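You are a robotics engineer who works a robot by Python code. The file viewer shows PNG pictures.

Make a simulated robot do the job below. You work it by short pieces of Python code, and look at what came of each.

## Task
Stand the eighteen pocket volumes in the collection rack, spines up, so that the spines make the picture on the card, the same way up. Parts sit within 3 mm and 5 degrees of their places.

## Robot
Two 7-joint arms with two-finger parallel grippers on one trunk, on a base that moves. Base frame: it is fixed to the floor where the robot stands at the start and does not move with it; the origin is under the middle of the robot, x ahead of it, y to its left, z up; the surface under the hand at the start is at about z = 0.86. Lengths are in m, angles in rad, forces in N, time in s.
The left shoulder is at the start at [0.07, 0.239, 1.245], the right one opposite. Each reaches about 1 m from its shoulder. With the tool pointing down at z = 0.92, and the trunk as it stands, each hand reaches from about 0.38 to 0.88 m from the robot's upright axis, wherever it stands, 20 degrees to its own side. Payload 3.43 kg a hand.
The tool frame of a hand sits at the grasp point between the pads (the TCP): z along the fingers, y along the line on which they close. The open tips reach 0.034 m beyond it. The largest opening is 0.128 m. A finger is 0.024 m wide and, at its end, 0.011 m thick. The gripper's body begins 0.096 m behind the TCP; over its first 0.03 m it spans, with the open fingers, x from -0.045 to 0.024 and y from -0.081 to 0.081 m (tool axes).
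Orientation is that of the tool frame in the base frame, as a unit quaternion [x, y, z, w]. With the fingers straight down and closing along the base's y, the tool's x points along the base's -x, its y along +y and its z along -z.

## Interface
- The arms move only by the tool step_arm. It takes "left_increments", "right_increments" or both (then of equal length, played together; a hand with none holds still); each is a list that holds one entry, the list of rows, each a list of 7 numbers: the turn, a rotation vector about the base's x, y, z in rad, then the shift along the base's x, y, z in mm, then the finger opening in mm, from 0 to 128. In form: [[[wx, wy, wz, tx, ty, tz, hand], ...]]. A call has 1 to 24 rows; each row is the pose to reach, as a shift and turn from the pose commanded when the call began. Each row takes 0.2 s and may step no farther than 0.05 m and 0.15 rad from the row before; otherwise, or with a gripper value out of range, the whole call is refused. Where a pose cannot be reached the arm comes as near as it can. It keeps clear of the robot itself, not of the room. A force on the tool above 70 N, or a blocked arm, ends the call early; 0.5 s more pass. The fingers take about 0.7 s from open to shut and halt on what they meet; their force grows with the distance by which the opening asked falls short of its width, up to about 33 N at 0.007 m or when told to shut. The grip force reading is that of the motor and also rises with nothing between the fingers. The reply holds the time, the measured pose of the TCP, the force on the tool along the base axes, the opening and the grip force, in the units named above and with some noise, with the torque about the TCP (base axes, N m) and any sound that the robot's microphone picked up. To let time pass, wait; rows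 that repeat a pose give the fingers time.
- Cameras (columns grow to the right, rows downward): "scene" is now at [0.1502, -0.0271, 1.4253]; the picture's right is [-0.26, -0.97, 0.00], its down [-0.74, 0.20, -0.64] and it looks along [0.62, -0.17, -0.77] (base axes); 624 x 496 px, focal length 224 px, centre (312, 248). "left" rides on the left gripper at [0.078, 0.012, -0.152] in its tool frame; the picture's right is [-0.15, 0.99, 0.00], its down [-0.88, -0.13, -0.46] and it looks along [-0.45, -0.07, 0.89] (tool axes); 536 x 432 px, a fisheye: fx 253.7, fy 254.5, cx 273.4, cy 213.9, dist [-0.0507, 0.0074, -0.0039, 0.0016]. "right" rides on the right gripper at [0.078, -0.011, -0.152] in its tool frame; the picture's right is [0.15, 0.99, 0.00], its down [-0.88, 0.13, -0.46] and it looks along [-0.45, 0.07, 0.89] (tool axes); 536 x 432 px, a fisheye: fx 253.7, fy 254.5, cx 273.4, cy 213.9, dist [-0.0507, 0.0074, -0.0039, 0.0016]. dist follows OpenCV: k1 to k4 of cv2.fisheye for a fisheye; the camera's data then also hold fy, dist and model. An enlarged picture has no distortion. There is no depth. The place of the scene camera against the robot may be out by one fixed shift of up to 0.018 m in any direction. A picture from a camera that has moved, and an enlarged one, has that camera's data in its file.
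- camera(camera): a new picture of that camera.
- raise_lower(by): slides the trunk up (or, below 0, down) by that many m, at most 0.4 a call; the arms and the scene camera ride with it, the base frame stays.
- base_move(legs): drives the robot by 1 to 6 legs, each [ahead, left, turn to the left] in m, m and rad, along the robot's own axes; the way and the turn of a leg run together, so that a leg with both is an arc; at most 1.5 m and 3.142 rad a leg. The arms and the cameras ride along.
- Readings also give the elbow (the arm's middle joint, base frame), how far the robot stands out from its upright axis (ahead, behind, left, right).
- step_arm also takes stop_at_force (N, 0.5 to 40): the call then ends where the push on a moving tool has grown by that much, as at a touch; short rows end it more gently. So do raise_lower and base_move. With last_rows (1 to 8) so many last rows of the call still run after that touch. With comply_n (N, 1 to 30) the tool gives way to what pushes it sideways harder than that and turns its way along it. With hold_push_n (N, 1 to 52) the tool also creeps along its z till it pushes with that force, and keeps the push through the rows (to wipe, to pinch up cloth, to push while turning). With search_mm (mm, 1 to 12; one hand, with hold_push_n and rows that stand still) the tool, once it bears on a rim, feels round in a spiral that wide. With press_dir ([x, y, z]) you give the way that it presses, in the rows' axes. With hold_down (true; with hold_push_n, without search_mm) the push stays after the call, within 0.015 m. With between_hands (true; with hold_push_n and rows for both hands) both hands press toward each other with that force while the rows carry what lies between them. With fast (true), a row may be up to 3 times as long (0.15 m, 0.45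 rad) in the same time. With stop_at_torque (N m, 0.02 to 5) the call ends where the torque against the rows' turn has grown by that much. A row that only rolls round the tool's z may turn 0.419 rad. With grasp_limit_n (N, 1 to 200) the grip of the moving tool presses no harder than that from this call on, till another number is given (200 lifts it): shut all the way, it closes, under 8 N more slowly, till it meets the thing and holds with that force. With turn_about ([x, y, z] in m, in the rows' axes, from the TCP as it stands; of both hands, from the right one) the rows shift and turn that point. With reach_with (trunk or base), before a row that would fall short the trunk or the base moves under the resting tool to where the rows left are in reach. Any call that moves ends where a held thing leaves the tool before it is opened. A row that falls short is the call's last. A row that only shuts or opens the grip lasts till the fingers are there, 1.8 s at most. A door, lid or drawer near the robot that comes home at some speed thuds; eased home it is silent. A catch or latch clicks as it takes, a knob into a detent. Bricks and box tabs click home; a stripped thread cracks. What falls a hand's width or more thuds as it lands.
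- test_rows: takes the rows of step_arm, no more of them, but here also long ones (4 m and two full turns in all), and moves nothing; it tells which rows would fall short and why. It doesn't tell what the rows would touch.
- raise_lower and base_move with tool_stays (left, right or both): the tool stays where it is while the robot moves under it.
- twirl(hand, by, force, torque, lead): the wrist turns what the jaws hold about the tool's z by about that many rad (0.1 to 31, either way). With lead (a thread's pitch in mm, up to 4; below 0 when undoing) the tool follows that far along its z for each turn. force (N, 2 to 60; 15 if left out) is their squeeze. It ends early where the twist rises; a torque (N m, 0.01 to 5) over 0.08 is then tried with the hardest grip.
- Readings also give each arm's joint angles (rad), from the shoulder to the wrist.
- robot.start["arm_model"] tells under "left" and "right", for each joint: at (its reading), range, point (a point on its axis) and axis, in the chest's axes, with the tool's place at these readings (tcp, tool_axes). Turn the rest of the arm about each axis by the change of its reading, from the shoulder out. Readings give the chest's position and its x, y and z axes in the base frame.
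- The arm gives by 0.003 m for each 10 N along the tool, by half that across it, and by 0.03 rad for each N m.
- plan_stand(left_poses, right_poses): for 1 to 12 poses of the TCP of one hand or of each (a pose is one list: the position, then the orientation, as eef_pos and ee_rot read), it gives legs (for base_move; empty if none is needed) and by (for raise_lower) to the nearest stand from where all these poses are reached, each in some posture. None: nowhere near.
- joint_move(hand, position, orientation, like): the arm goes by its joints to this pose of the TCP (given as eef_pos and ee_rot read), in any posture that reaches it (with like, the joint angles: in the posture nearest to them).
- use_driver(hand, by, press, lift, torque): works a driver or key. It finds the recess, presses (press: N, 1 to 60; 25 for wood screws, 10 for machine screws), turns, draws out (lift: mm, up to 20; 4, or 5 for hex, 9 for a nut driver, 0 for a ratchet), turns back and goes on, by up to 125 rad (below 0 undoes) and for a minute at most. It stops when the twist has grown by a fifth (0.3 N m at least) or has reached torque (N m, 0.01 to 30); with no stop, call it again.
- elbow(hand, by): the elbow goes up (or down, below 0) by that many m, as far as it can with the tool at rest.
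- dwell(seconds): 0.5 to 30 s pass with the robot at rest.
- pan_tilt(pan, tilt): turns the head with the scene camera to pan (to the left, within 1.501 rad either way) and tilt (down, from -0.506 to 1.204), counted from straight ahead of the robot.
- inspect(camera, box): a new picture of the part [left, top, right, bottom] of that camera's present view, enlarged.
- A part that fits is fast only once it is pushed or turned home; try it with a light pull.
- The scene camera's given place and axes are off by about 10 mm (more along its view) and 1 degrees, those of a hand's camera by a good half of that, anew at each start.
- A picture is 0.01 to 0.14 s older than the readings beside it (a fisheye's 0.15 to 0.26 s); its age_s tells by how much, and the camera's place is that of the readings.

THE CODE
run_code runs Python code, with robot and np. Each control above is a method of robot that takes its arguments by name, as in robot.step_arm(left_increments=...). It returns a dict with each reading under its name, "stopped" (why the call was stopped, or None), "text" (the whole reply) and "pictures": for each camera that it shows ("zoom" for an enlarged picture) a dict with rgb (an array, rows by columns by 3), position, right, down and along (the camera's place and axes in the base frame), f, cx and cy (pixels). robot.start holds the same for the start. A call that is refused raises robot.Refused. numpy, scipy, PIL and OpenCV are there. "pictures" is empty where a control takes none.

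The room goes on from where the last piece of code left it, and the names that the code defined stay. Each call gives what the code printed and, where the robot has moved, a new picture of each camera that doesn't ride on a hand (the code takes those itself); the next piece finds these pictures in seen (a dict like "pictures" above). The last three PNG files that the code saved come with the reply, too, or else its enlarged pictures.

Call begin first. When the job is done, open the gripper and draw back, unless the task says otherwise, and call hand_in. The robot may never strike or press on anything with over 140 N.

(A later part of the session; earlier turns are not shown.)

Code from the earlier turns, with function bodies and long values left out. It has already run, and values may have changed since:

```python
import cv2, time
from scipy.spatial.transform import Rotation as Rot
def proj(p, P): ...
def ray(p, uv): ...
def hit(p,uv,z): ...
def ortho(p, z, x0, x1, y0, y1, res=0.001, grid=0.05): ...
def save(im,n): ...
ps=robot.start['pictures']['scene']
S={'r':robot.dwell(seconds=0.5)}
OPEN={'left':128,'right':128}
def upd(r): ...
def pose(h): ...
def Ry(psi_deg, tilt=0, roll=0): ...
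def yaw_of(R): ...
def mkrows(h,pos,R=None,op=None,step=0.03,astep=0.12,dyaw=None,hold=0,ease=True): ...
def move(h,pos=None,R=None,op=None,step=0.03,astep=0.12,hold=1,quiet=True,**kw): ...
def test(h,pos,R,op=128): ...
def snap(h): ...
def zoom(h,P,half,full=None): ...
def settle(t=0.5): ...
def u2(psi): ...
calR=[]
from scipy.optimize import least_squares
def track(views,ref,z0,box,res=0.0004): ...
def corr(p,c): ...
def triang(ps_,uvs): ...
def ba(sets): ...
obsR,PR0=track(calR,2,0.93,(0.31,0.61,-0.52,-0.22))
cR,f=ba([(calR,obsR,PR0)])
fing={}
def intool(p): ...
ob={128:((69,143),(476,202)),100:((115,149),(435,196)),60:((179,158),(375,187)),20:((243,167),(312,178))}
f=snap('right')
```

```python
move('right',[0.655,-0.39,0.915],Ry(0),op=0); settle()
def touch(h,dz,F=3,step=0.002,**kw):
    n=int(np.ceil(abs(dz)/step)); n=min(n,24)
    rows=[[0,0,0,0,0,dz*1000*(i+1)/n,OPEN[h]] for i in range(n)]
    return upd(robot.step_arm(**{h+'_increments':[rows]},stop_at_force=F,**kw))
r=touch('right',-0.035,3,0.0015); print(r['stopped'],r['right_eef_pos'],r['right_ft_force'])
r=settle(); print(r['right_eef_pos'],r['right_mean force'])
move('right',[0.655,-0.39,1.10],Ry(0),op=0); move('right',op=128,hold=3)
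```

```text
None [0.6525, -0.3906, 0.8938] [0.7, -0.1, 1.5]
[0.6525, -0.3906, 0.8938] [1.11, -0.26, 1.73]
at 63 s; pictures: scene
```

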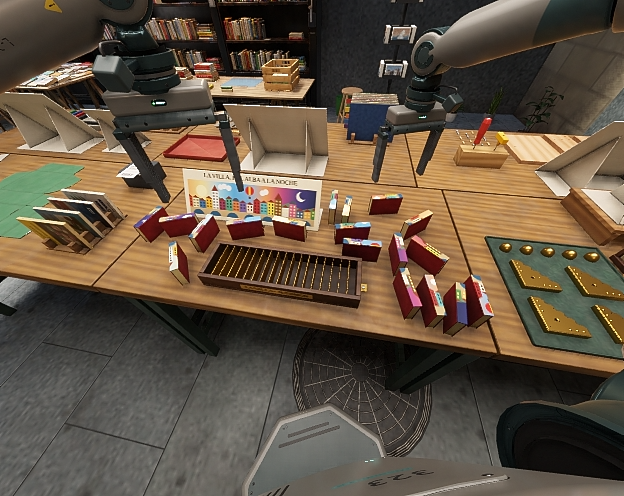

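```python
def sweep(views,c,box,zs):
    out=[]
    for z in zs:
        G=[]
        for v in views:
            o=ortho(corr(v,c),z,*box,0.0005,0).astype(np.float32); g=np.log(o.sum(2)+1)
            G.append((cv2.GaussianBlur(g,(0,0),1)-cv2.GaussianBlur(g,(0,0),6),cv2.erode((o[...,1]>0.5*o[...,0]).astype(np.uint8)*(o[...,0]>50).astype(np.uint8)*(o[...,2]<0.7*o[...,0]).astype(np.uint8),np.ones((25,25),np.uint8))>0))
        s=[]
        for i in range(len(G)):
            for j in range(i):
                m=G[i][1]&G[j][1]
                if m.sum()>3000: s.append(np.corrcoef(G[i][0][m],G[j][0][m])[0,1])
        out.append(np.mean(s))
    return np.array(out)
zs=np.arange(0.844,0.872,0.002)
for z,s in zip(zs,sweep(calR,cR,(0.36,0.54,-0.50,-0.24),zs)): print(round(z,3),round(s,3))
for P in ([0.72,0.25,1.12],[0.70,0.2,1.10]):
  for psi in (0,-60,-114,66,120): print(P,psi,test('left',P,Ry(psi))['text'])
```

```text
0.844 0.213
0.846 0.23
0.848 0.262
0.85 0.289
0.852 0.328
0.854 0.346
0.856 0.37
0.858 0.389
0.86 0.392
0.862 0.391
0.864 0.38
0.866 0.378
0.868 0.339
0.87 0.319
0.872 0.271
[0.72, 0.25, 1.12] 0 every row is in reach
[0.72, 0.25, 1.12] -60 left hand would fall short: row 6, 7 (row 6: joint 7 at its end (1 is at the shoulder); short by 0.029 m and 0.14 rad; another posture of the arm reaches the last pose; with reach_with the robot looks for a place from which the rows are in reach)
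[0.72, 0.25, 1.12] -114 left hand would fall short: row 7, 8, 9, 10, 11, 12, 13, 14 (row 7: joint 7 at its end (1 is at the shoulder); short by 0.008 m and 0.07 rad; another posture of the arm reaches the last pose; with reach_with the robot looks for a place from which the rows are in reach)
[0.72, 0.25, 1.12] 66 every row is in reach
[0.72, 0.25, 1.12] 120 every row is in reach
[0.7, 0.2, 1.1] 0 every row is in reach
[0.7, 0.2, 1.1] -60 left hand would fall short: row 6, 7 (row 6: joint 7 at its end (1 is at the shoulder); short by 0.013 m and 0.07 rad; another posture of the arm reaches the last pose; with reach_with the robot looks for a place from which the rows are in reach)
[0.7, 0.2, 1.1] -114 left hand would fall short: row 8, 9, 10, 11, 12, 13, 14 (row 8: joint 7 at its end (1 is at the shoulder); short by 0.016 m and 0.175 rad; another posture of the arm reaches the last pose; with reach_with the robot looks for a place from which the rows are in reach)
[0.7, 0.2, 1.1] 66 every row is in reach
[0.7, 0.2, 1.1] 120 every row is in reach
at 63 s; pictures: scene
```

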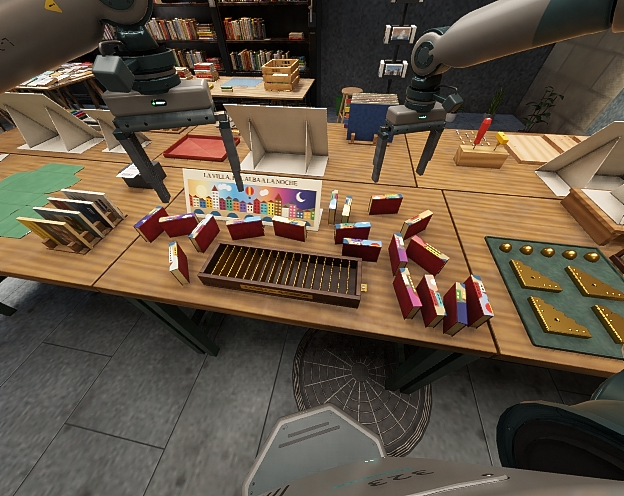

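```python
def crop(v,P,half=25,k=8):
    u,w=proj(v,P); u0,w0=int(u)-half,int(w)-half
    M=np.array([[k,0,-k*u0+ (k-1)/2],[0,k,-k*w0+(k-1)/2]],float)
    im=cv2.warpAffine(v['rgb'],M,(2*half*k,2*half*k),flags=cv2.INTER_CUBIC)
    im=(255*(im/255.)**0.6).astype(np.uint8)
    c=(int((u-u0)*k+(k-1)/2),int((w-w0)*k+(k-1)/2)); cv2.drawMarker(im,c,(0,255,0),cv2.MARKER_CROSS,15,1)
    return im
ims=[ortho(corr(calR[i],cR),0.860,0.40,0.48,-0.30,-0.22,0.0002,0) for i in (0,1,2,3,6,8,9,10,11,12,13,7)]
for im in ims:
    cv2.line(im,(200,0),(200,400),(0,255,0),1); cv2.line(im,(0,200),(400,200),(0,255,0),1)
save(np.vstack([np.hstack(ims[i:i+4]) for i in range(0,12,4)]),'a.png')
```

```text
at 63 s; pictures: a.png
```

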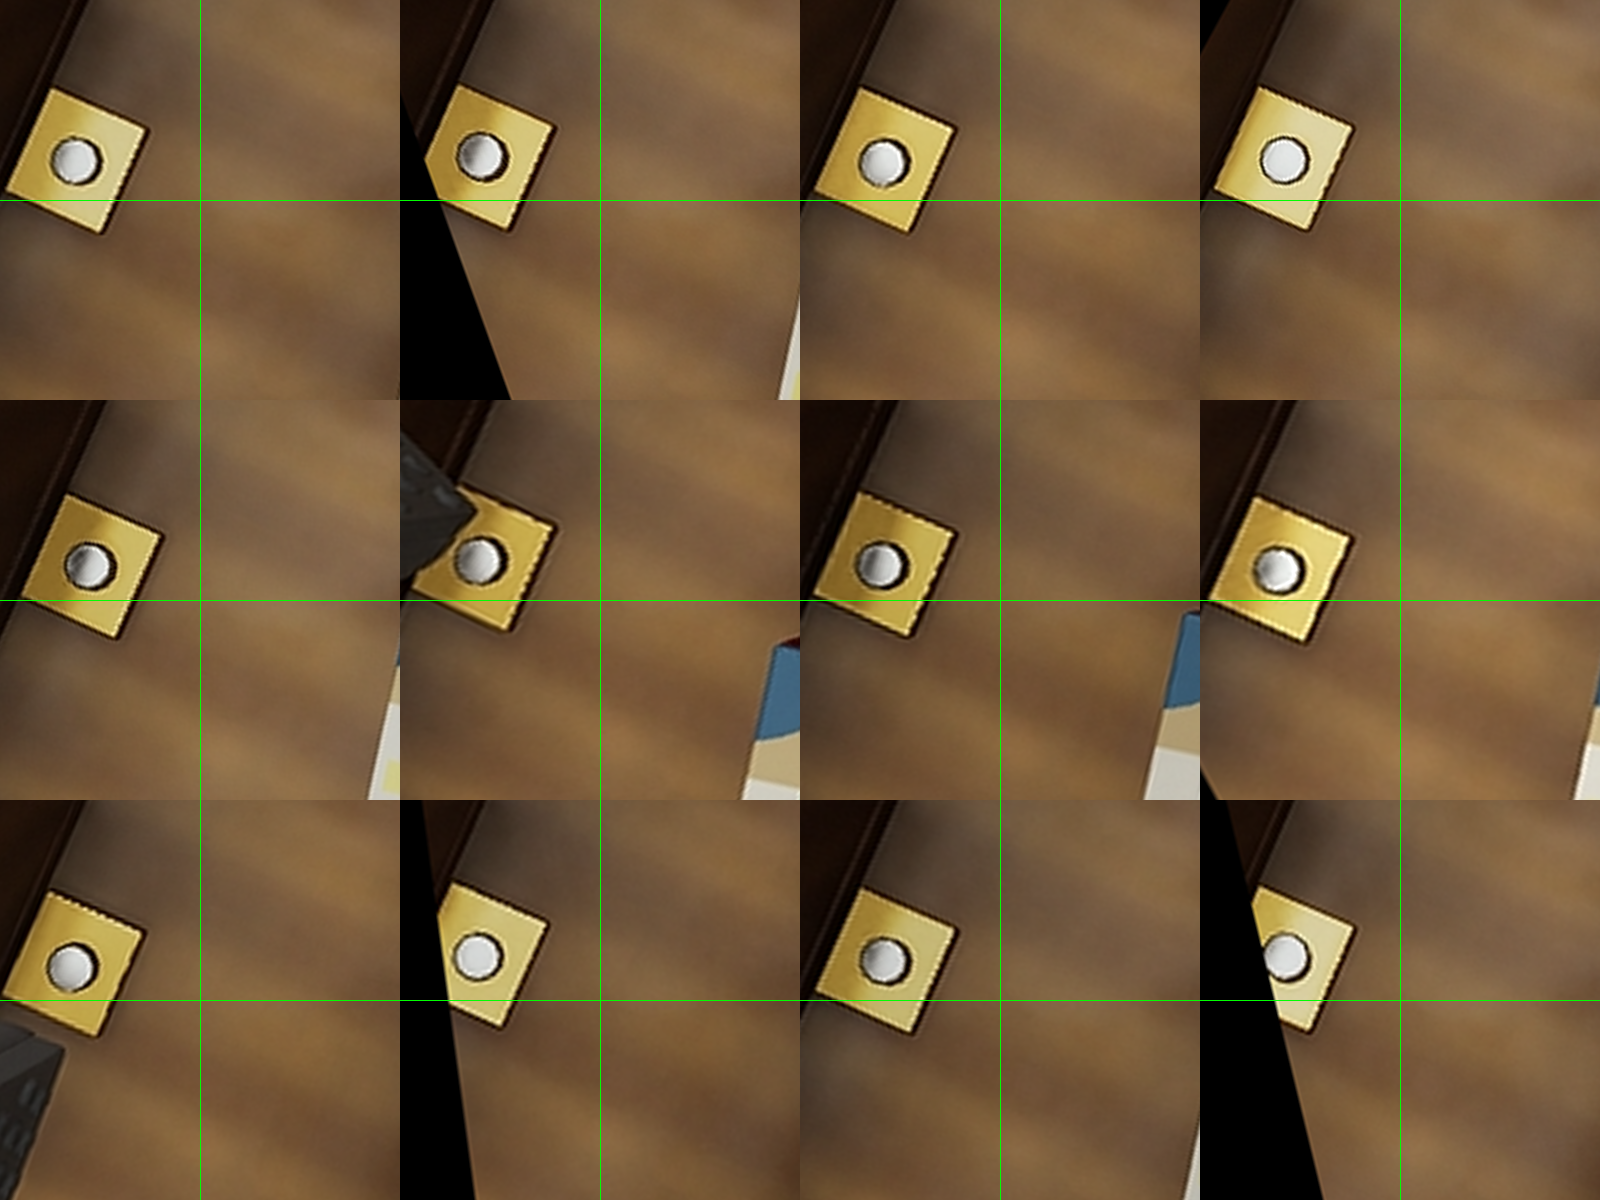

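```python
tabpx={0:(148,129),1:(153,126),2:(153,127),3:(153,127),6:(161,135),8:(153,127),9:(154,131),10:(150,137),11:(143,131),12:(147,122),13:(155,128),7:(154,127)}
ex=[(i,len(PR0),*proj(corr(calR[i],cR),[0.48-v*0.0002,-0.22-u*0.0002,0.86])) for i,(u,v) in tabpx.items()]
obs2=np.vstack([obsR,ex]); n2=len(PR0)+1
def ba2(views,obs,npts,c0,freef=False,sp=0.8,sa=0.12,zfix=None):
    I=obs[:,0].astype(int); J=obs[:,1].astype(int); nv=len(views)
    def f(x,ret=False):
        c=x[:6]; fs=1+x[6]*(1 if freef else 0); pv=x[7:].reshape(nv,6)
        vs=[corr(corr(v,c),pv[i]) for i,v in enumerate(views)]
        D=np.zeros((len(obs),3)); C=np.array([v['position'] for v in vs])[I]
        for i,v in enumerate(vs):
            v['f']=v['f']*fs; D[I==i]=ray(v,obs[I==i,2:])
        M=np.eye(3)-D[:,:,None]*D[:,None,:]
        A=np.zeros((npts,3,3)); b=np.zeros((npts,3)); np.add.at(A,J,M); np.add.at(b,J,(M@C[:,:,None])[...,0])
        P=np.linalg.solve(A,b[...,None])[...,0]
        e=(M@(P[J]-C)[:,:,None])[...,0]*1000/np.linalg.norm(P[J]-C,axis=1)[:,None]*0.3
        if ret: return e,P,pv
        e=e.ravel()/0.15; e=np.sign(e)*np.sqrt(2*(np.sqrt(1+e*e)-1))
        ex=[] if zfix is None else [zfix(x,P)]
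        return np.concatenate([e,pv[:,:3].ravel()*1000/sp,np.degrees(pv[:,3:]).ravel()/sa,[x[6]*10],c[:3]*1000/8,ex])
    x0=np.concatenate([c0,[0],np.zeros(nv*6)])
    s=least_squares(f,x0,x_scale=1e-3,max_nfev=30)
    return s,f
for ff in (False,True):
    s,f=ba2(calR,obs2,n2,cR,ff); e,P,pv=f(s.x,True)
    cov=np.linalg.inv(s.jac.T@s.jac)
    print(np.round(s.x[:3]*1000,1),np.round(np.degrees(s.x[3:6]),2),s.x[6],'sd',np.round(np.sqrt(np.diag(cov))[:7]*1000,2),'rms',e.std(),'spine z',np.median(P[:-1,2]),'tab',P[-1])
    print(np.round(pv[:,:3].std(0)*1000,2),np.round(np.degrees(pv[:,3:]).std(0),3))
```

```text
[-1.4 -2.5 12.6] [-0.14  0.14  0.14] 5.647239519632946e-21 sd [  0.29   0.89   2.21   0.7    1.6    3.36 100.  ] rms 0.04253250937348894 spine z 0.9330237947753776 tab [ 0.45439179 -0.24936618  0.85979635]
[0.87 0.55 0.46] [0.033 0.068 0.149]
[-1.4 -2.6 12.3] [-0.16  0.15  0.13] 0.001588110124157909 sd [0.29 0.89 2.22 0.71 1.6  3.36 0.71] rms 0.042084743350483844 spine z 0.9331595115697987 tab [ 0.45438036 -0.24956904  0.86020323]
[0.86 0.55 0.46] [0.034 0.071 0.15 ]
at 63 s; pictures: none, as the robot has not moved
```

```python
s,f=ba2(calR,obs2,n2,cR,False,zfix=lambda x,P:(P[-1,2]-0.8625)/0.0003); e,P,pv=f(s.x,True)
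cR=s.x[:6].copy(); print(np.round(cR[:3]*1000,1),np.round(np.degrees(cR[3:]),2),np.median(P[:-1,2]),P[-1], intool(corr(fing[0],cR))['position'])
CAL={'right':cR,'left':np.zeros(6)}
move('right',[0.55,-0.25,1.16],Ry(30)); settle()
f=snap('right'); save(f['rgb'],'a.png'); fr=f
sc=snap('scene')
zc=robot.inspect(camera='scene',box=[178,160,328,240])['pictures']['zoom']; save(zc['rgb'],'b.png')
```

```text
[-1.4 -1.8 11. ] [-0.15  0.15  0.12] 0.9354439683396382 [ 0.45436234 -0.24961466  0.8624395 ] [ 0.07446194 -0.01344581 -0.14066222]
at 66 s; pictures: scene, a.png, b.png
```

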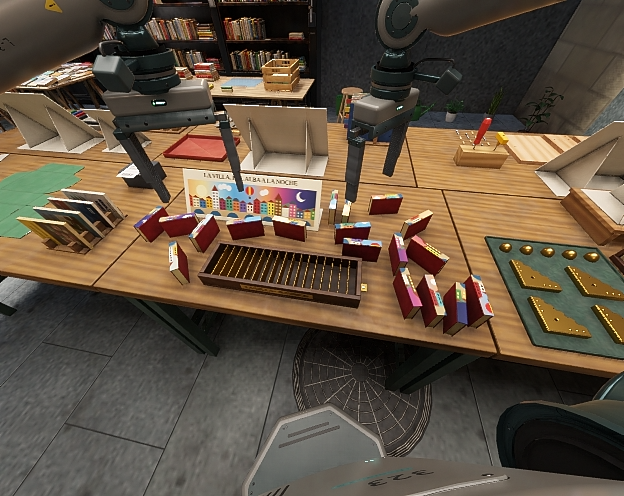

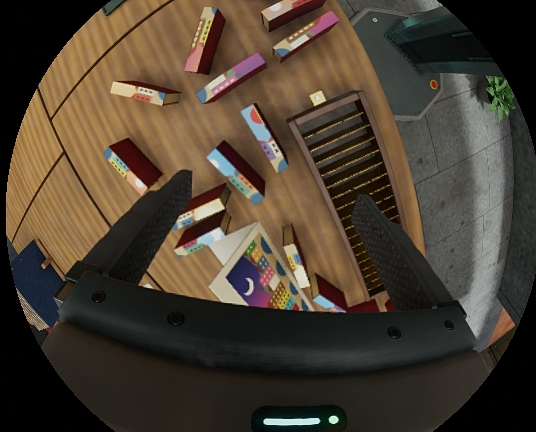

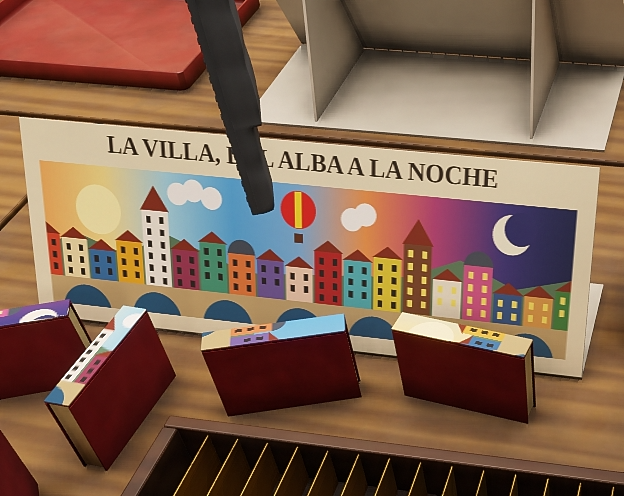

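```python
frc=corr(fr,cR)
print('card top right',triang([frc,zc],[(208,288),(600,167)]),'bottom right',triang([frc,zc],[(259,222),(582,377)]), hit(frc,np.array([259.,222]),0.86), hit(zc,np.array([582.,377]),0.86))
```

```text
card top right [ 0.74954676 -0.21587748  1.02598525] bottom right [ 0.68251817 -0.18095476  0.87230356] [ 0.70241277 -0.16696076  0.86      ] [ 0.67654107 -0.19055234  0.86      ]
at 66 s; pictures: none, as the robot has not moved
```

```python
move('right',[0.50,-0.40,1.16],Ry(0))
calL=[]
T=np.array([0.71,0.21,0.93])
views=[(0,0,1.14,0.04,0),(0,20,1.12,0.06,0),(-30,0,1.11,0.03,0.04),(0,0,1.11,-0.03,0.05),(45,0,1.11,0.04,-0.04),(66,0,1.10,0.0,0.02),(110,0,1.12,0.04,0.04),(160,0,1.11,0.03,0),(200,0,1.11,0.03,0.03),(150,0,1.15,-0.02,0),(90,15,1.12,0.06,0),(20,0,1.14,0.02,0)]
for psi,tilt,zz,a,b in views:
    P=T+a*u2(psi)+b*u2(psi+90); P[2]=zz
    t=test('left',P,Ry(psi,tilt))['text']
    if 'every row' not in t: print(psi,t); continue
    move('left',P,Ry(psi,tilt)); settle()
    z=zoom('left',T,85); z['tool']=pose('left'); calL.append(z)
    print(psi,tilt,S['r']['left_joint angles'])
ims=[cv2.resize(ortho(z,0.935,0.56,0.90,0.03,0.39,0.001,0),(360,340)) for z in calL]
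while len(ims)%4: ims.append(np.zeros_like(ims[0]))
save(np.vstack([np.hstack(ims[i:i+4]) for i in range(0,len(ims),4)]),'a.png')
```

```text
move err 4.7 mm 0.16 deg [-2.2  4.   1. ]
0 0 [1.766, 0.442, -1.56, 1.1, -1.456, 1.733, -2.473]
0 left hand would fall short: row 3 (row 3: the arm is stretched; short by 0.007 m and 0.087 rad; no clear posture reaches the last pose from here; it does with the base 0.1 m ahead and 0.0 to the left; it does with the tool turned by [0.349, -0.367, -0.122] rad about the base axes; with reach_with the robot looks for a place from which the rows are in reach)
move err 2.6 mm 1.65 deg [ 0.1 -2.   1.6]
-30 0 [1.691, 0.459, -1.491, 1.087, -1.536, 1.735, -3.0]
0 0 [1.688, 0.667, -1.475, 1.47, -1.496, 1.747, -2.328]
45 0 [1.693, 0.408, -1.499, 1.031, -1.541, 1.726, -1.728]
66 0 [1.677, 0.581, -1.485, 1.426, -1.508, 1.726, -1.138]
110 0 [1.709, 0.661, -1.473, 1.562, -1.468, 1.747, -0.309]
160 0 [1.712, 0.602, -1.515, 1.466, -1.477, 1.712, 0.531]
200 0 [1.719, 0.497, -1.546, 1.398, -1.456, 1.686, 1.257]
150 0 [1.752, 0.473, -1.501, 1.213, -1.471, 1.761, 0.234]
90 15 [1.616, 0.703, -1.354, 1.321, -1.393, 1.656, -0.923]
20 0 [1.695, 0.487, -1.417, 1.21, -1.543, 1.808, -2.049]
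at 95 s; pictures: scene, a.png
```

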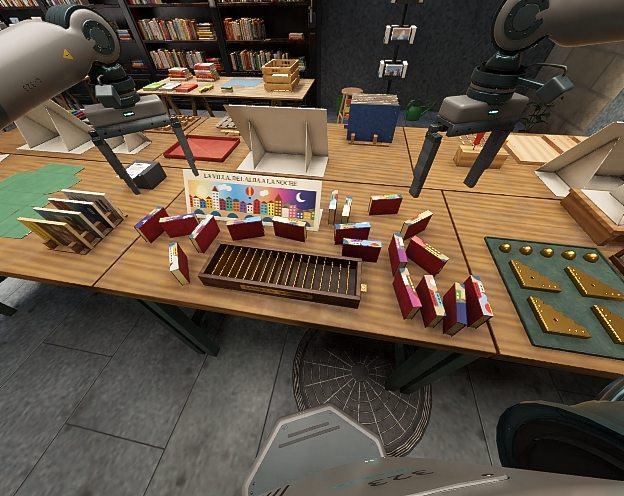

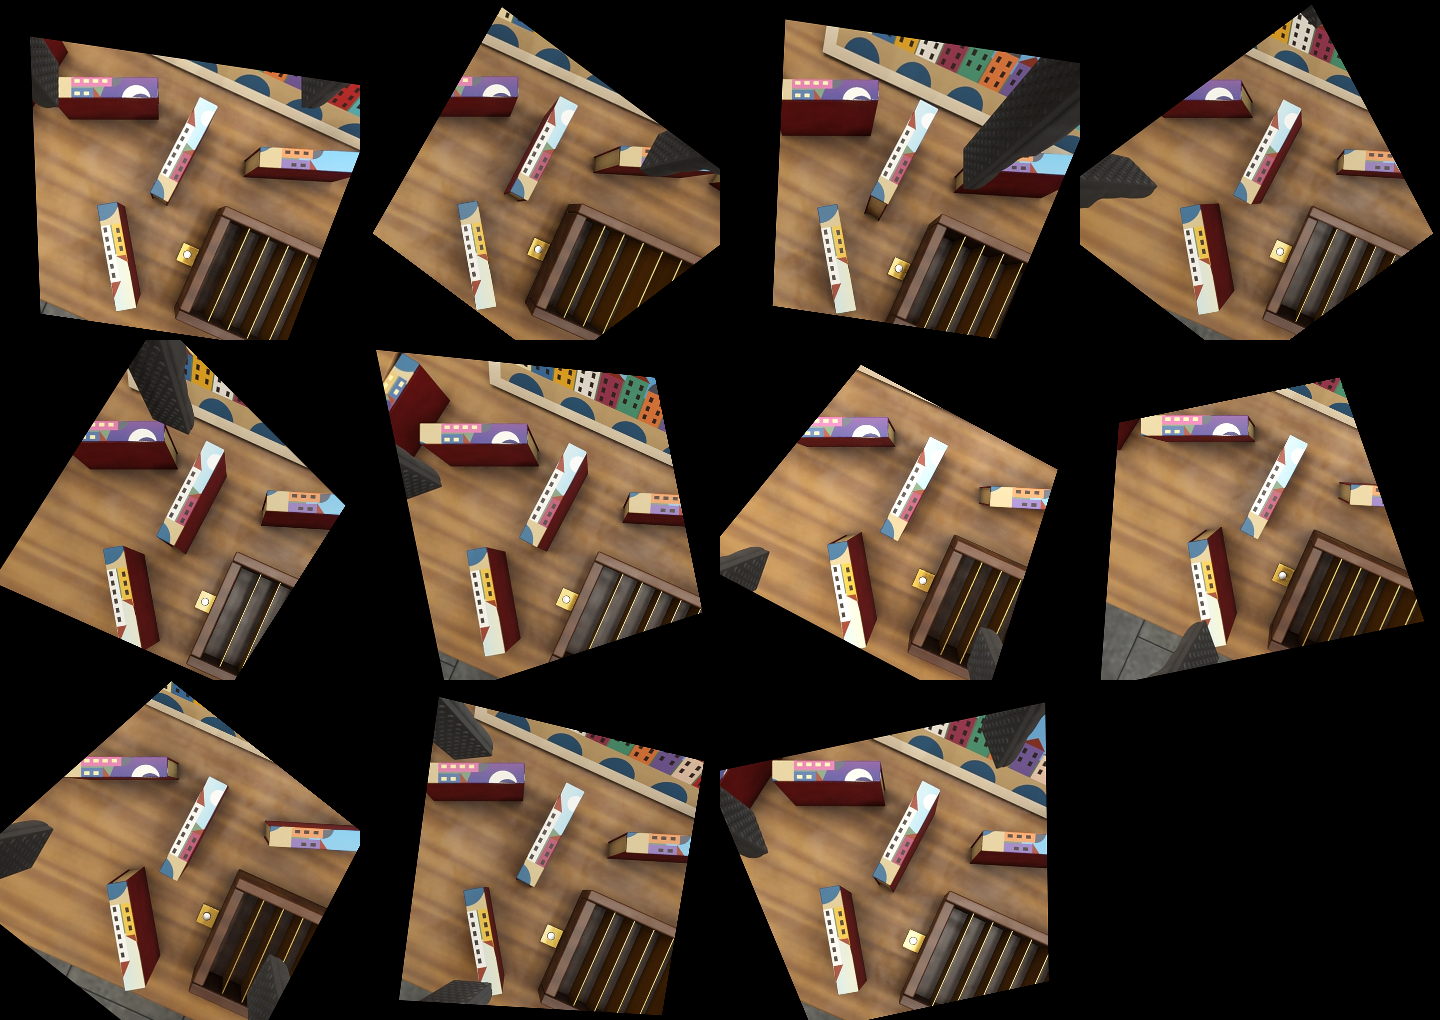

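```python
obsL,PL0=track(calL,9,0.935,(0.56,0.86,0.03,0.39))
print(len(obsL),len(PL0))
cL,f=ba([(calL,obsL,PL0)]); e,P=f(cL,True); print(np.round(cL[:3]*1000,1),np.round(np.degrees(cL[3:]),2),f(cL).std(),np.round(np.percentile(P[0][:,2],[5,25,50,75,95]),4))
s,f=ba2(calL,obsL,len(PL0),cL); e,P,pv=f(s.x,True); print(np.round(s.x[:3]*1000,1),np.round(np.degrees(s.x[3:6]),2),np.median(P[:,2]))
sp=np.abs(P[:,2]-np.median(P[:,2]))<0.003
s,f=ba2(calL,obsL,len(PL0),s.x[:6],zfix=lambda x,P:(P[sp,2].mean()-0.9355)/0.0005); e,P,pv=f(s.x,True); print(np.round(s.x[:3]*1000,1),np.round(np.degrees(s.x[3:6]),2),np.median(P[:,2]),e.std())
print(np.round(pv[:,:3].std(0)*1000,2),np.round(np.degrees(pv[:,3:]).std(0),3))
CAL['left']=s.x[:6].copy(); print(intool(corr(calL[0],CAL['left']))['position'])
z1=robot.inspect(camera='scene',box=[180,165,262,228])['pictures']['zoom']; z2=robot.inspect(camera='scene',box=[244,170,326,233])['pictures']['zoom']
save(np.hstack([z1['rgb'],z2['rgb']]),'a.png')
zc=robot.inspect(camera='scene',box=[178,160,328,240])['pictures']['zoom']
Hm=cv2.getPerspectiveTransform(np.float32([[40,160],[577,210],[565,359],[53,305]]),np.float32([[0,0],[1440,0],[1440,400],[0,400]]))
card=cv2.warpPerspective(zc['rgb'],Hm,(1440,400),flags=cv2.INTER_CUBIC); cg=card.copy()
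for i in range(18): cv2.line(cg,(i*80,0),(i*80,400),(0,0,0),1); cv2.putText(cg,str(i+1),(i*80+25,20),0,0.7,(0,0,0),2)
save(cg,'b.png')
```

```text
872 90
[-1.1  3.2 -5.3] [-0.02 -0.22 -0.95] 0.5535024489674734 [0.9316 0.933  0.9334 0.9335 0.9337]
[-1.7  2.7 -2.8] [ 0.02 -0.27 -0.45] 0.9324311926900775
[-1.7  3.9 -5.2] [ 0.02 -0.27 -0.46] 0.9354904751550317 0.035156114056132386
[0.61 0.47 0.61] [0.037 0.055 0.04 ]
[ 0.07511462  0.00855838 -0.15847306]
at 95 s; pictures: a.png, b.png
```

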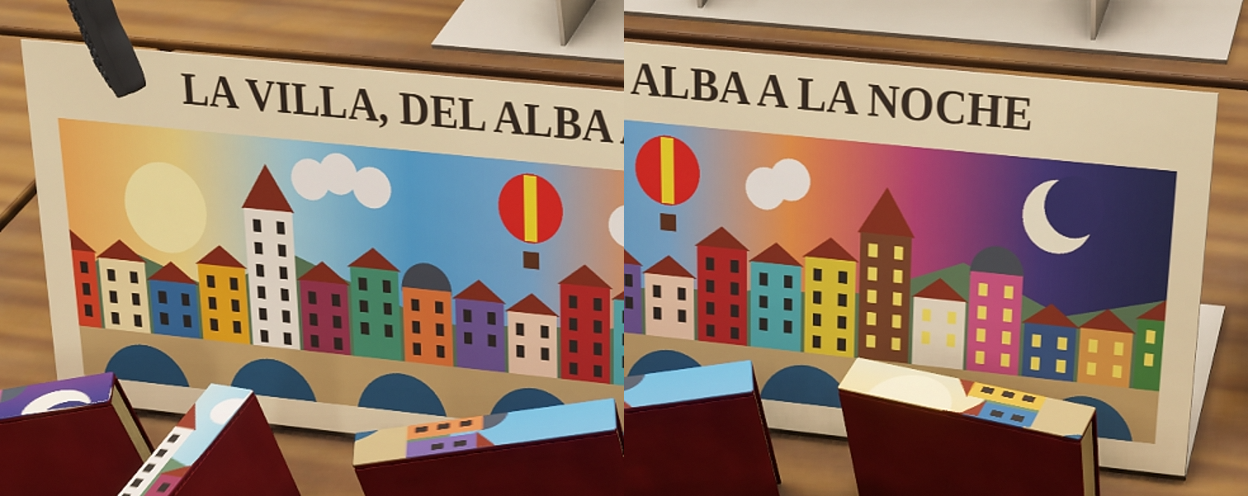

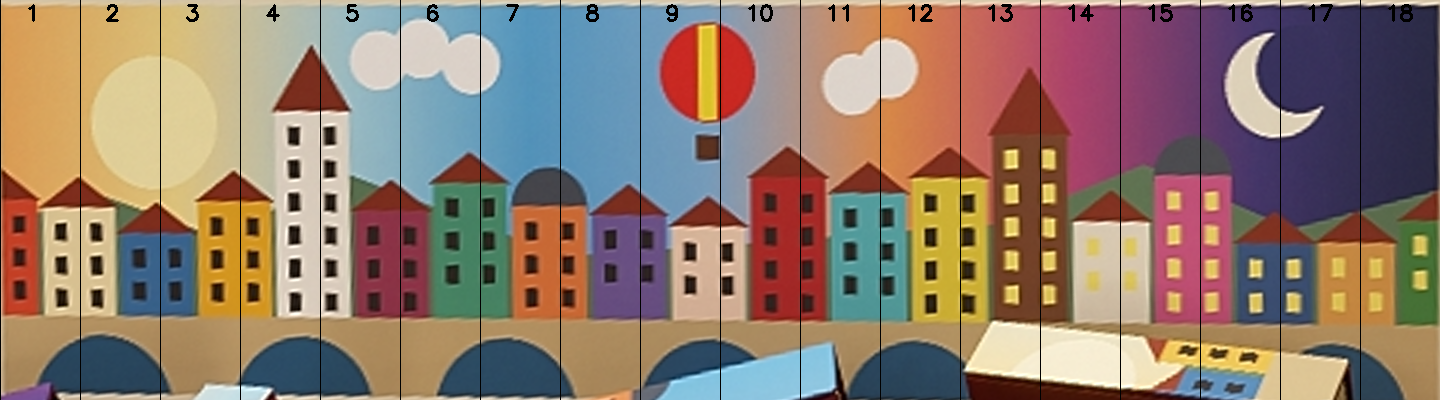

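```python
ZB=0.9355
def look(h,P,half=70):
    z=zoom(h,P,half); z['tool']=pose(h); return corr(z,CAL[h])
def ortho2(p,z,c,ang,hl,hw,res):
    # picture up = direction ang (deg), centred on c
    a=np.arange(hl,-hl-res/2,-res); b=np.arange(hw,-hw-res/2,-res)
    A,B=np.meshgrid(a,b,indexing='ij')
    P=np.array([c[0],c[1],z])+A[...,None]*u2(ang)+B[...,None]*u2(ang+90)
    uv=proj(p,P).astype(np.float32)
    return np.ascontiguousarray(cv2.remap(p['rgb'],uv[...,0],uv[...,1],cv2.INTER_CUBIC))
surv={}
def over(h,xy,psi,z=1.12,half=80,zt=ZB):
    P=np.array([xy[0],xy[1],z])+0.06*u2(psi)
    t=test(h,P,Ry(psi))['text']
    if 'every row' not in t: print(t); return None
    move(h,P,Ry(psi)); settle()
    return look(h,[xy[0],xy[1],zt],half)
move('left',[0.62,0.36,1.16],Ry(20))
surv['r1']=over('right',(0.35,-0.40),0)
surv['r2']=over('right',(0.53,-0.42),0)
surv['r3']=over('right',(0.68,-0.45),0)
surv['r4']=over('right',(0.72,-0.26),-20)
surv['r5']=over('right',(0.58,-0.26),-20)
surv['r6']=over('right',(0.69,-0.10),-20)
surv['k1']=over('right',(0.48,-0.16),-24,1.08,zt=0.9)
surv['k2']=over('right',(0.53,-0.03),-24,1.08,zt=0.9)
save(np.vstack([np.hstack([surv[k]['rgb'] for k in ('r1','r2','r3')]),np.hstack([surv[k]['rgb'] for k in ('r4','r5','r6')])]),'a.png')
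save(np.hstack([surv[k]['rgb'] for k in ('k1','k2')]),'b.png')
```

```text
right hand would fall short: row 2, 3, 4 (row 2: joint 1, 2 at its end (1 is at the shoulder); short by 0.021 m and 0.035 rad; another posture of the arm reaches the last pose; with reach_with the robot looks for a place from which the rows are in reach)
right hand would fall short: row 2, 3, 4 (row 2: joint 1, 2 at its end (1 is at the shoulder); short by 0.031 m and 0.0 rad; another posture of the arm reaches the last pose; with reach_with the robot looks for a place from which the rows are in reach)
right hand would fall short: row 2, 3 (row 2: joint 1, 2 at its end (1 is at the shoulder); short by 0.048 m and 0.0 rad; another posture of the arm reaches the last pose; with reach_with the robot looks for a place from which the rows are in reach)
Traceback (most recent call last):
  File "code19", line 28, in <module>
    save(np.vstack([np.hstack([surv[k]['rgb'] for k in ('r1','r2','r3')]),np.hstack([surv[k]['rgb'] for k in ('r4','r5','r6')])]),'a.png')
                                                                                     ~~~~~~~^^^^^^^
TypeError: 'NoneType' object is not subscriptable
at 110 s; pictures: scene, 215_zoom.png, 221_zoom.png, 227_zoom.png
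```

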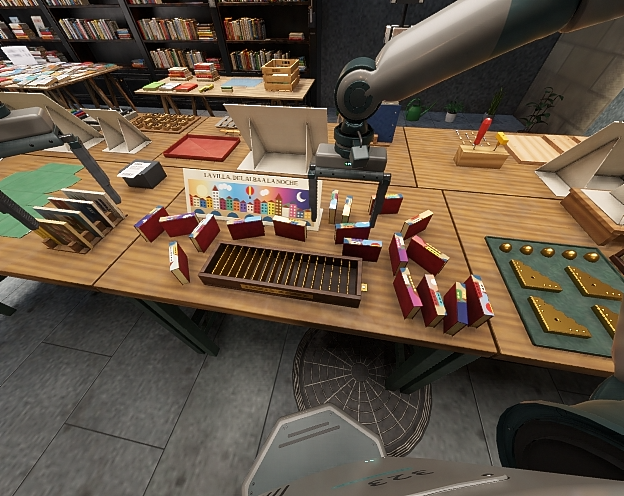

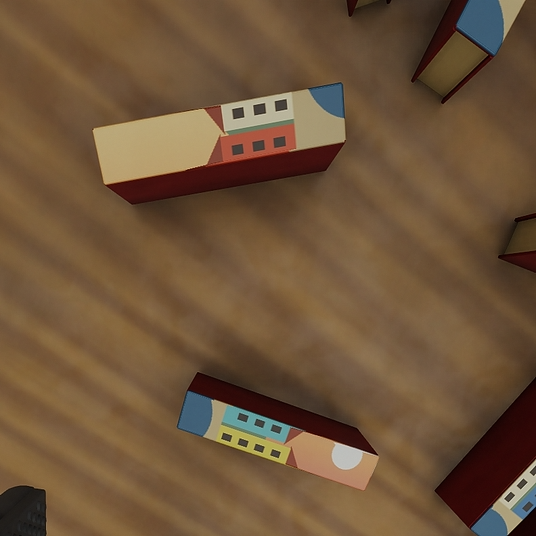

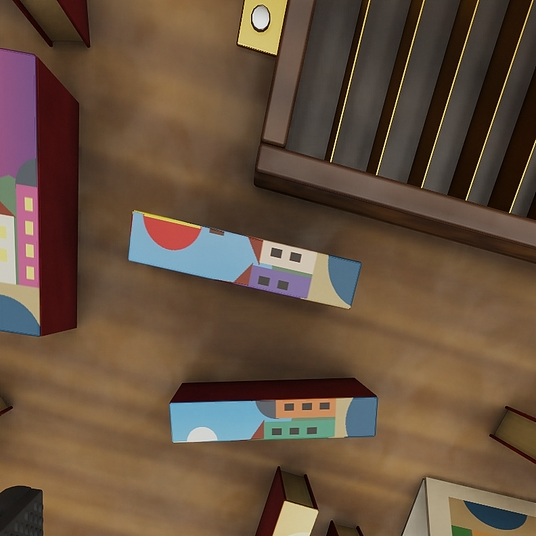

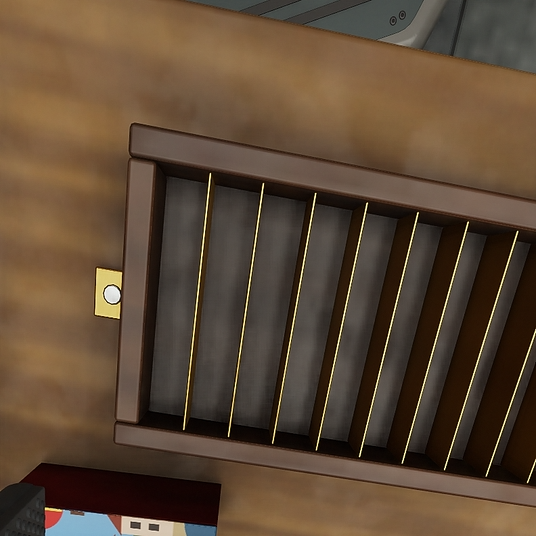

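```python
AM=robot.start['arm_model']
def fk(h,q):
    m=AM[h]; Rr=np.eye(3); t=np.zeros(3); pts=[];axs=[]
    for i in range(7):
        a=np.array(m['axis'][i]); a=a/np.linalg.norm(a); p=np.array(m['point'][i])
        pts.append(Rr@p+t); axs.append(Rr@a)
        Ri=Rot.from_rotvec(a*(q[i]-m['at'][i])).as_matrix()
        t=t+Rr@(p-Ri@p); Rr=Rr@Ri
    return Rr@np.array(m['tcp'])+t, Rr@np.array(m['tool_axes']).T, np.array(pts),np.array(axs)
def chest():
    r=S['r']; return np.array(r['chest position']),np.array(r['chest axes']).T
def ik(h,P,R,q0,ch=None,w=0.01):
    c,A=chest() if ch is None else ch
    Pt=A.T@(np.array(P)-c); Rt=A.T@R.as_matrix(); rg=np.array(AM[h]['range']); q0=np.clip(q0,rg[:,0]+1e-3,rg[:,1]-1e-3)
    def f(q):
        p,Rm,_,_=fk(h,q); return np.concatenate([(p-Pt)*10,Rot.from_matrix(Rm@Rt.T).as_rotvec(),w*(q-q0)])
    s=least_squares(f,q0,bounds=(rg[:,0],rg[:,1])); e=f(s.x)
    return s.x,np.linalg.norm(e[:3])/10,np.linalg.norm(e[3:6]),A@fk(h,s.x)[2][3]+c
for h in ('left','right'):
    q=S['r'][h+'_joint angles']; c,A=chest(); print(q,A@fk(h,q)[0]+c,pose(h)[0],A@fk(h,q)[2][3]+c,S['r'][h+'_elbow'])
rng=np.random.default_rng(0); rg=np.array(AM['right']['range'])
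for i in range(14):
    q,ep,ea,el=ik('right',[0.55,-0.15,1.05],Ry(-24),rng.uniform(rg[:,0],rg[:,1]),w=0.002)
    if ep<0.002 and ea<0.01: print(np.round(q,2),np.round(el,2))
```

```text
[1.782, 0.902, -1.471, 1.623, -1.429, 1.827, -2.049] [0.61652489 0.36105359 1.16176004] [0.6209 0.3607 1.159 ] [0.35551133 0.55684382 1.30730865] [0.3506, 0.5541, 1.3086]
[-0.902, 2.56, 0.867, 2.018, 1.984, -1.1, 1.557] [ 0.53254884 -0.18538458  1.08317046] [ 0.5362 -0.1857  1.0812] [ 0.3761998  -0.45226609  1.45861563] [0.3753, -0.458, 1.4583]
[ 2.33  0.3  -2.57  1.95  2.22 -0.78  1.41] [ 0.39 -0.35  1.51]
[-1.15  2.57  1.12  1.95  1.83 -1.25  1.67] [ 0.42 -0.45  1.38]
[ 1.27  0.55 -1.03  1.95 -1.69  2.01 -1.41] [ 0.44 -0.44  1.15]
[ 1.5   0.63 -1.36  1.95 -1.56  1.75 -1.4 ] [ 0.44 -0.46  1.23]
[ 2.04  0.55 -2.09  1.95 -1.28  1.2  -1.48] [ 0.42 -0.44  1.4 ]
[ 2.23  0.42 -2.39  1.95 -1.1   0.94 -1.6 ] [ 0.4  -0.39  1.47]
[ 1.27  0.55 -1.03  1.95  1.46 -2.01  1.73] [ 0.44 -0.44  1.15]
[ 1.42  0.61 -1.25  1.95  1.54 -1.83  1.74] [ 0.44 -0.46  1.2 ]
[ 1.84  0.62 -1.82  1.95 -1.4   1.41 -1.43] [ 0.43 -0.46  1.34]
[-1.15  2.57  1.12  1.95  1.83 -1.25  1.67] [ 0.42 -0.45  1.38]
at 110 s; pictures: none, as the robot has not moved
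```

```python
def gridim(im,res,stepmm=10):
    im=im.copy(); H,W=im.shape[:2]; cy,cx=(H-1)/2,(W-1)/2
    for k in range(-40,41):
        d=k*stepmm/1000/res
        if 0<=cx+d<W: cv2.line(im,(int(round(cx+d)),0),(int(round(cx+d)),12 if k else 30),(0,255,0),1)
        if 0<=cy+d<H: cv2.line(im,(0,int(round(cy+d))),(12 if k else 30,int(round(cy+d))),(0,255,0),1)
    return im
a=gridim(ortho2(surv['r5'],ZB,(0.553,-0.262),-113,0.07,0.025,0.0002),0.0002)
b=gridim(ortho2(surv['k1'],0.90,(0.48,-0.16),-24,0.07,0.09,0.0002),0.0002)
c=gridim(ortho2(surv['r5'],0.90,(0.48,-0.16),-24,0.07,0.09,0.0002),0.0002)
save(np.hstack([a,b]),'a.png'); save(c,'b.png')
print(hit(ps,np.array([[212,352.],[395,388]]),0.0))
robot.pan_tilt(pan=-0.1,tilt=1.2)
```

```text
[[ 0.67427693  0.45053275  0.        ]
 [ 0.22214823 -0.51545635  0.        ]]
at 112 s; pictures: scene, a.png, b.png
```

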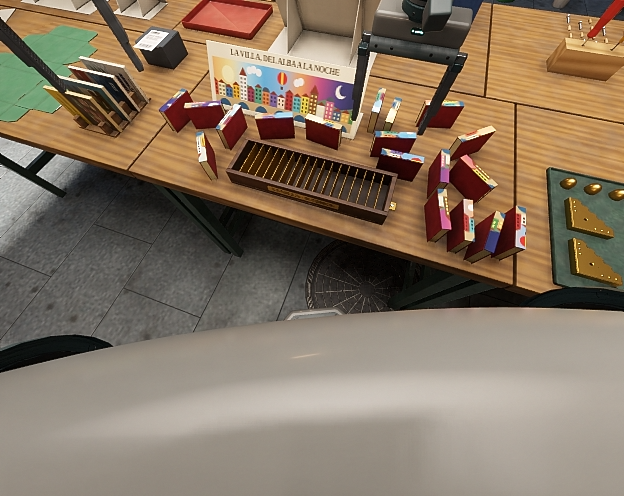

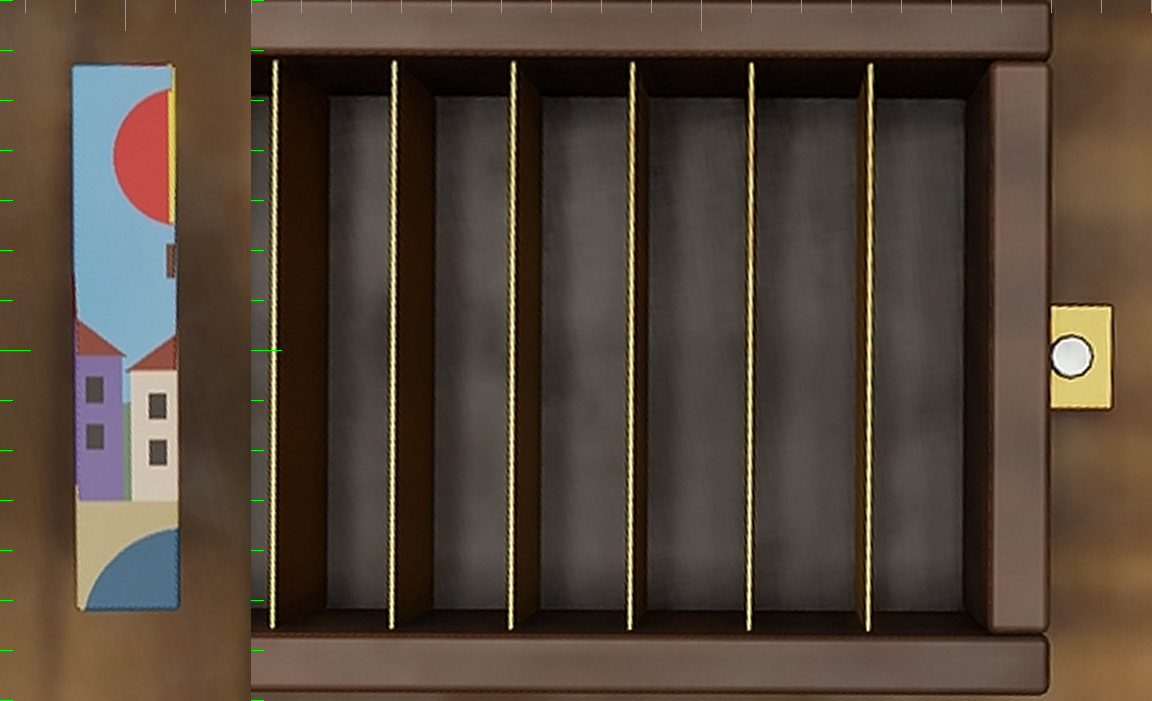

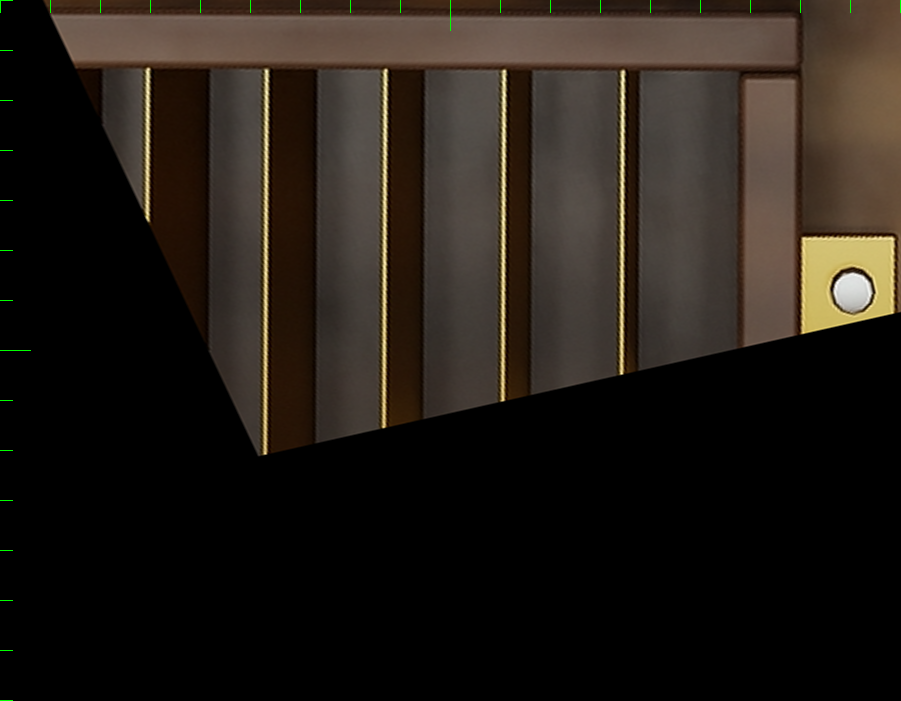

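```python
upd(robot.pan_tilt(pan=-0.1,tilt=0.85))
move('right',[0.50,-0.36,1.22],Ry(0))
q,ep,ea,el=ik('right',[0.50,-0.36,1.20],Ry(0),np.array([1.84,0.62,-1.82,1.95,1.74,-1.41,1.0]),w=0.002); print(np.round(q,2),ep,ea,el)
try:
    r=upd(robot.joint_move(hand='right',position=[0.50,-0.36,1.20],orientation=[float(v) for v in Ry(0).as_quat()],like=[float(v) for v in q])); print(r['text'])
except robot.Refused as e: print('refused',e)
```

```text
[ 2.11  1.07 -1.74  1.96  1.93 -1.76  0.9 ] 7.599672398836134e-08 7.390452320267423e-07 [ 0.27269814 -0.59929351  1.36227972]
time: 122.8
left_eef_pos: [0.6209, 0.3602, 1.1594]
left_ee_rot: [-0.173, 0.985, 0.002, 0.001]
left_ft_force: [0.0, 0.1, 0.2]
left_ft_torque: [-0.02, 0.0, 0.0]
left_opening: 0.1278
left_grip_force: 0.0
left_joint angles: [1.784, 0.902, -1.475, 1.62, -1.428, 1.826, -2.051]
left_elbow: [0.354, 0.5561, 1.308]
right_eef_pos: [0.4998, -0.3611, 1.2005]
right_ee_rot: [0.002, 1.0, 0.001, 0.001]
right_ft_force: [0.0, 0.2, -0.1]
right_ft_torque: [0.01, 0.0, -0.03]
right_opening: 0.1275
right_grip_force: 0.0
right_joint angles: [2.073, 1.08, -1.665, 1.976, 1.925, -1.791, 0.927]
right_elbow: [0.2747, -0.6026, 1.3501]
trunk travel left (down, up): [-0.725, 0.215]
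robot x, y, heading: [-0.0009, -0.0002, 0.002]
stands out: [0.674, 0.299, 0.632, 0.677]
chest position: [0.0044, 0.0009, 1.2428]
chest axes: [[1.0, 0.0, -0.0037], [0.0, 1.0, 0.0], [0.0037, 0.0, 1.0]]
head pan, tilt: [-0.099, 0.85]
at 123 s; pictures: scene
```

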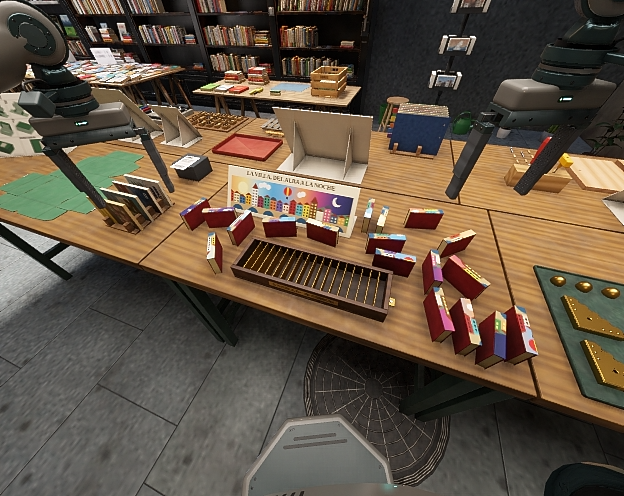

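```python
r=upd(robot.base_move(legs=[[0.08,0.055,-0.10]])); print(r['stopped']); r=settle(); print(r['text'])
BK={1:(0.612,-0.490,-73),2:(0.735,-0.280,152),3:(0.695,-0.085,57),4:(0.645,0.275,-170),5:(0.75,0.205,-27),6:(0.78,-0.245,158),7:(0.63,-0.262,-98),8:(0.742,0.07,-92),9:(0.553,-0.262,-113),10:(0.32,-0.48,157),11:(0.35,-0.37,-18),12:(0.748,-0.44,82),13:(0.48,-0.445,24),14:(0.38,-0.32,168),15:(0.505,-0.365,160),16:(0.81,0.28,-90),17:(0.86,0.36,140),18:(0.31,-0.42,145)}
HAND={k:('left' if k in (3,4,5,8,16,17) else 'right') for k in BK}
for k,(x,y,a) in BK.items():
    h=HAND[k]; out=[]
    sl=np.array([0.535,-0.02,0])+u2(66)*0.0235*(9.5-k)
    for P,psi in (([x,y,0.95],a+90),([x,y,1.1],a+90),([sl[0],sl[1],0.96],66),([sl[0],sl[1],1.1],66)):
        q0=np.array(S['r'][h+'_joint angles']); pp=(psi+130)%360-130 if h=='right' else (psi+40)%360-40
        q0[6]=(0.9-np.radians(pp)) if h=='right' else (-2.3+np.radians(pp))
        q,ep,ea,el=ik(h,P,Ry(psi),q0); out.append('%s e%.0f/%.2f'%(np.round(q[[1,3,5,6]],2),ep*1000,ea))
    print(k,h,*out)
```

```text
None
time: 125.4
left_eef_pos: [0.7366, 0.3477, 1.1587]
left_ee_rot: [-0.124, 0.992, 0.002, 0.001]
left_ft_force: [0.2, -1.2, 0.2]
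left_mean force: [0.1, -0.02, -0.3]
left_ft_torque: [-0.02, -0.02, 0.03]
left_opening: 0.1278
left_grip_force: 0.0
left_joint angles: [1.784, 0.902, -1.475, 1.621, -1.428, 1.826, -2.051]
left_elbow: [0.4888, 0.569, 1.3078]
right_eef_pos: [0.5457, -0.3575, 1.1998]
right_ee_rot: [0.051, 0.999, -0.001, 0.0]
right_ft_force: [0.4, 1.2, -0.6]
right_mean force: [0.09, -0.23, -0.68]
right_ft_torque: [0.0, -0.01, 0.02]
right_opening: 0.1275
right_grip_force: 0.2
right_joint angles: [2.073, 1.08, -1.665, 1.976, 1.925, -1.791, 0.927]
right_elbow: [0.2969, -0.5718, 1.3557]
trunk travel left (down, up): [-0.724, 0.216]
robot x, y, heading: [0.0819, 0.0504, -0.099]
stands out: [0.674, 0.299, 0.632, 0.678]
chest position: [0.0875, 0.0501, 1.2436]
chest axes: [[0.9951, -0.0992, -0.0036], [0.0992, 0.9951, 0.0002], [0.0035, -0.0005, 1.0]]
head pan, tilt: [-0.099, 0.85]
1 right [ 1.14  1.66 -1.36  0.11] e0/0.00 [ 1.14  1.64 -1.65  0.09] e0/0.00 [-0.09  1.51 -1.39  0.34] e0/0.00 [-0.08  1.49 -1.48  0.29] e0/0.00
2 right [ 0.66  1.47 -1.37  2.76] e0/0.00 [ 0.66  1.45 -1.58  2.73] e0/0.00 [-0.04  1.59 -1.39  0.37] e0/0.00 [-0.03  1.57 -1.47  0.32] e0/0.00
3 left [0.07 1.36 1.53 0.81] e0/0.00 [0.07 1.34 1.67 0.81] e0/0.00 [ 0.59  2.07  1.58 -0.41] e0/0.00 [ 0.58  2.05  1.65 -0.42] e0/0.00
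4 left [0.92 2.01 1.51 2.94] e0/0.00 [0.91 1.99 1.71 2.94] e0/0.00 [ 0.54  2.07  1.58 -0.36] e0/0.00 [ 0.53  2.05  1.64 -0.36] e0/0.00
5 left [ 0.65  1.61  1.51 -0.99] e0/0.00 [ 0.65  1.59  1.71 -0.99] e0/0.00 [ 0.49  2.07  1.59 -0.31] e0/0.00 [ 0.48  2.05  1.64 -0.32] e0/0.00
6 right [ 0.52  1.28 -1.38  2.6 ] e0/0.00 [ 0.52  1.26 -1.59  2.58] e0/0.00 [ 0.17  1.89 -1.41  0.46] e0/0.00 [ 0.18  1.87 -1.45  0.4 ] e0/0.00
7 right [ 0.82  1.88 -1.37  1.1 ] e0/0.00 [ 0.82  1.86 -1.57  1.07] e0/0.00 [ 0.23  1.95 -1.42  0.48] e0/0.00 [ 0.23  1.93 -1.45  0.42] e0/0.00
8 left [ 0.39  1.5   1.53 -1.96] e0/0.00 [ 0.38  1.48  1.69 -1.97] e0/0.00 [ 0.32  2.04  1.61 -0.18] e0/0.00 [ 0.32  2.02  1.61 -0.19] e0/0.00
9 right [ 0.93  2.14 -1.38  1.51] e0/0.00 [ 0.93  2.12 -1.57  1.48] e0/0.00 [ 0.33  2.07 -1.43  0.49] e0/0.00 [ 0.34  2.05 -1.45  0.43] e0/0.00
10 right [ 1.84  2.4  -1.51  2.44] e0/0.00 [ 1.79  2.38 -1.92  2.5 ] e0/0.00 [ 0.39  2.13 -1.43  0.49] e0/0.00 [ 0.4   2.11 -1.45  0.43] e0/0.00
11 right [ 1.53  2.51 -1.42 -0.37] e3/0.08 [ 1.52  2.51 -1.75 -0.32] e2/0.05 [ 0.44  2.18 -1.44  0.49] e0/0.00 [ 0.45  2.16 -1.45  0.43] e0/0.00
12 right [ 0.79  1.21 -1.38 -2.7 ] e0/0.00 [ 0.79  1.19 -1.62 -2.71] e0/0.00 [ 0.5   2.23 -1.44  0.49] e0/0.00 [ 0.51  2.21 -1.46  0.42] e0/0.00
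13 right [ 1.39  2.13 -1.39 -1.34] e0/0.00 [ 1.38  2.11 -1.71 -1.35] e0/0.00 [ 0.56  2.28 -1.45  0.47] e0/0.00 [ 0.57  2.25 -1.46  0.41] e0/0.00
14 right [ 1.32  2.51 -1.4   2.87] e4/0.09 [ 1.32  2.51 -1.66  2.88] e3/0.06 [ 0.62  2.32 -1.45  0.46] e0/0.00 [ 0.63  2.3  -1.47  0.39] e0/0.00
15 right [ 1.21  2.19 -1.37  2.8 ] e0/0.00 [ 1.21  2.17 -1.64  2.78] e0/0.00 [ 0.68  2.36 -1.45  0.44] e0/0.00 [ 0.69  2.34 -1.47  0.37] e0/0.00
16 left [ 0.69  1.37  1.5  -2.36] e0/0.00 [ 0.68  1.35  1.71 -2.36] e0/0.00 [-0.12  1.79  1.61  0.01] e0/0.00 [-0.11  1.77  1.58 -0.  ] e0/0.00
17 left [0.69 1.09 1.49 1.37] e0/0.00 [0.67 1.06 1.71 1.37] e0/0.00 [-0.17  1.74  1.6   0.02] e0/0.00 [-0.17  1.72  1.58  0.  ] e0/0.00
18 right [ 1.77  2.51 -1.5   2.84] e2/0.06 [ 1.73  2.51 -1.87  2.93] e1/0.03 [ 0.88  2.46 -1.44  0.34] e0/0.00 [ 0.89  2.43 -1.51  0.27] e0/0.00
at 125 s; pictures: scene
```

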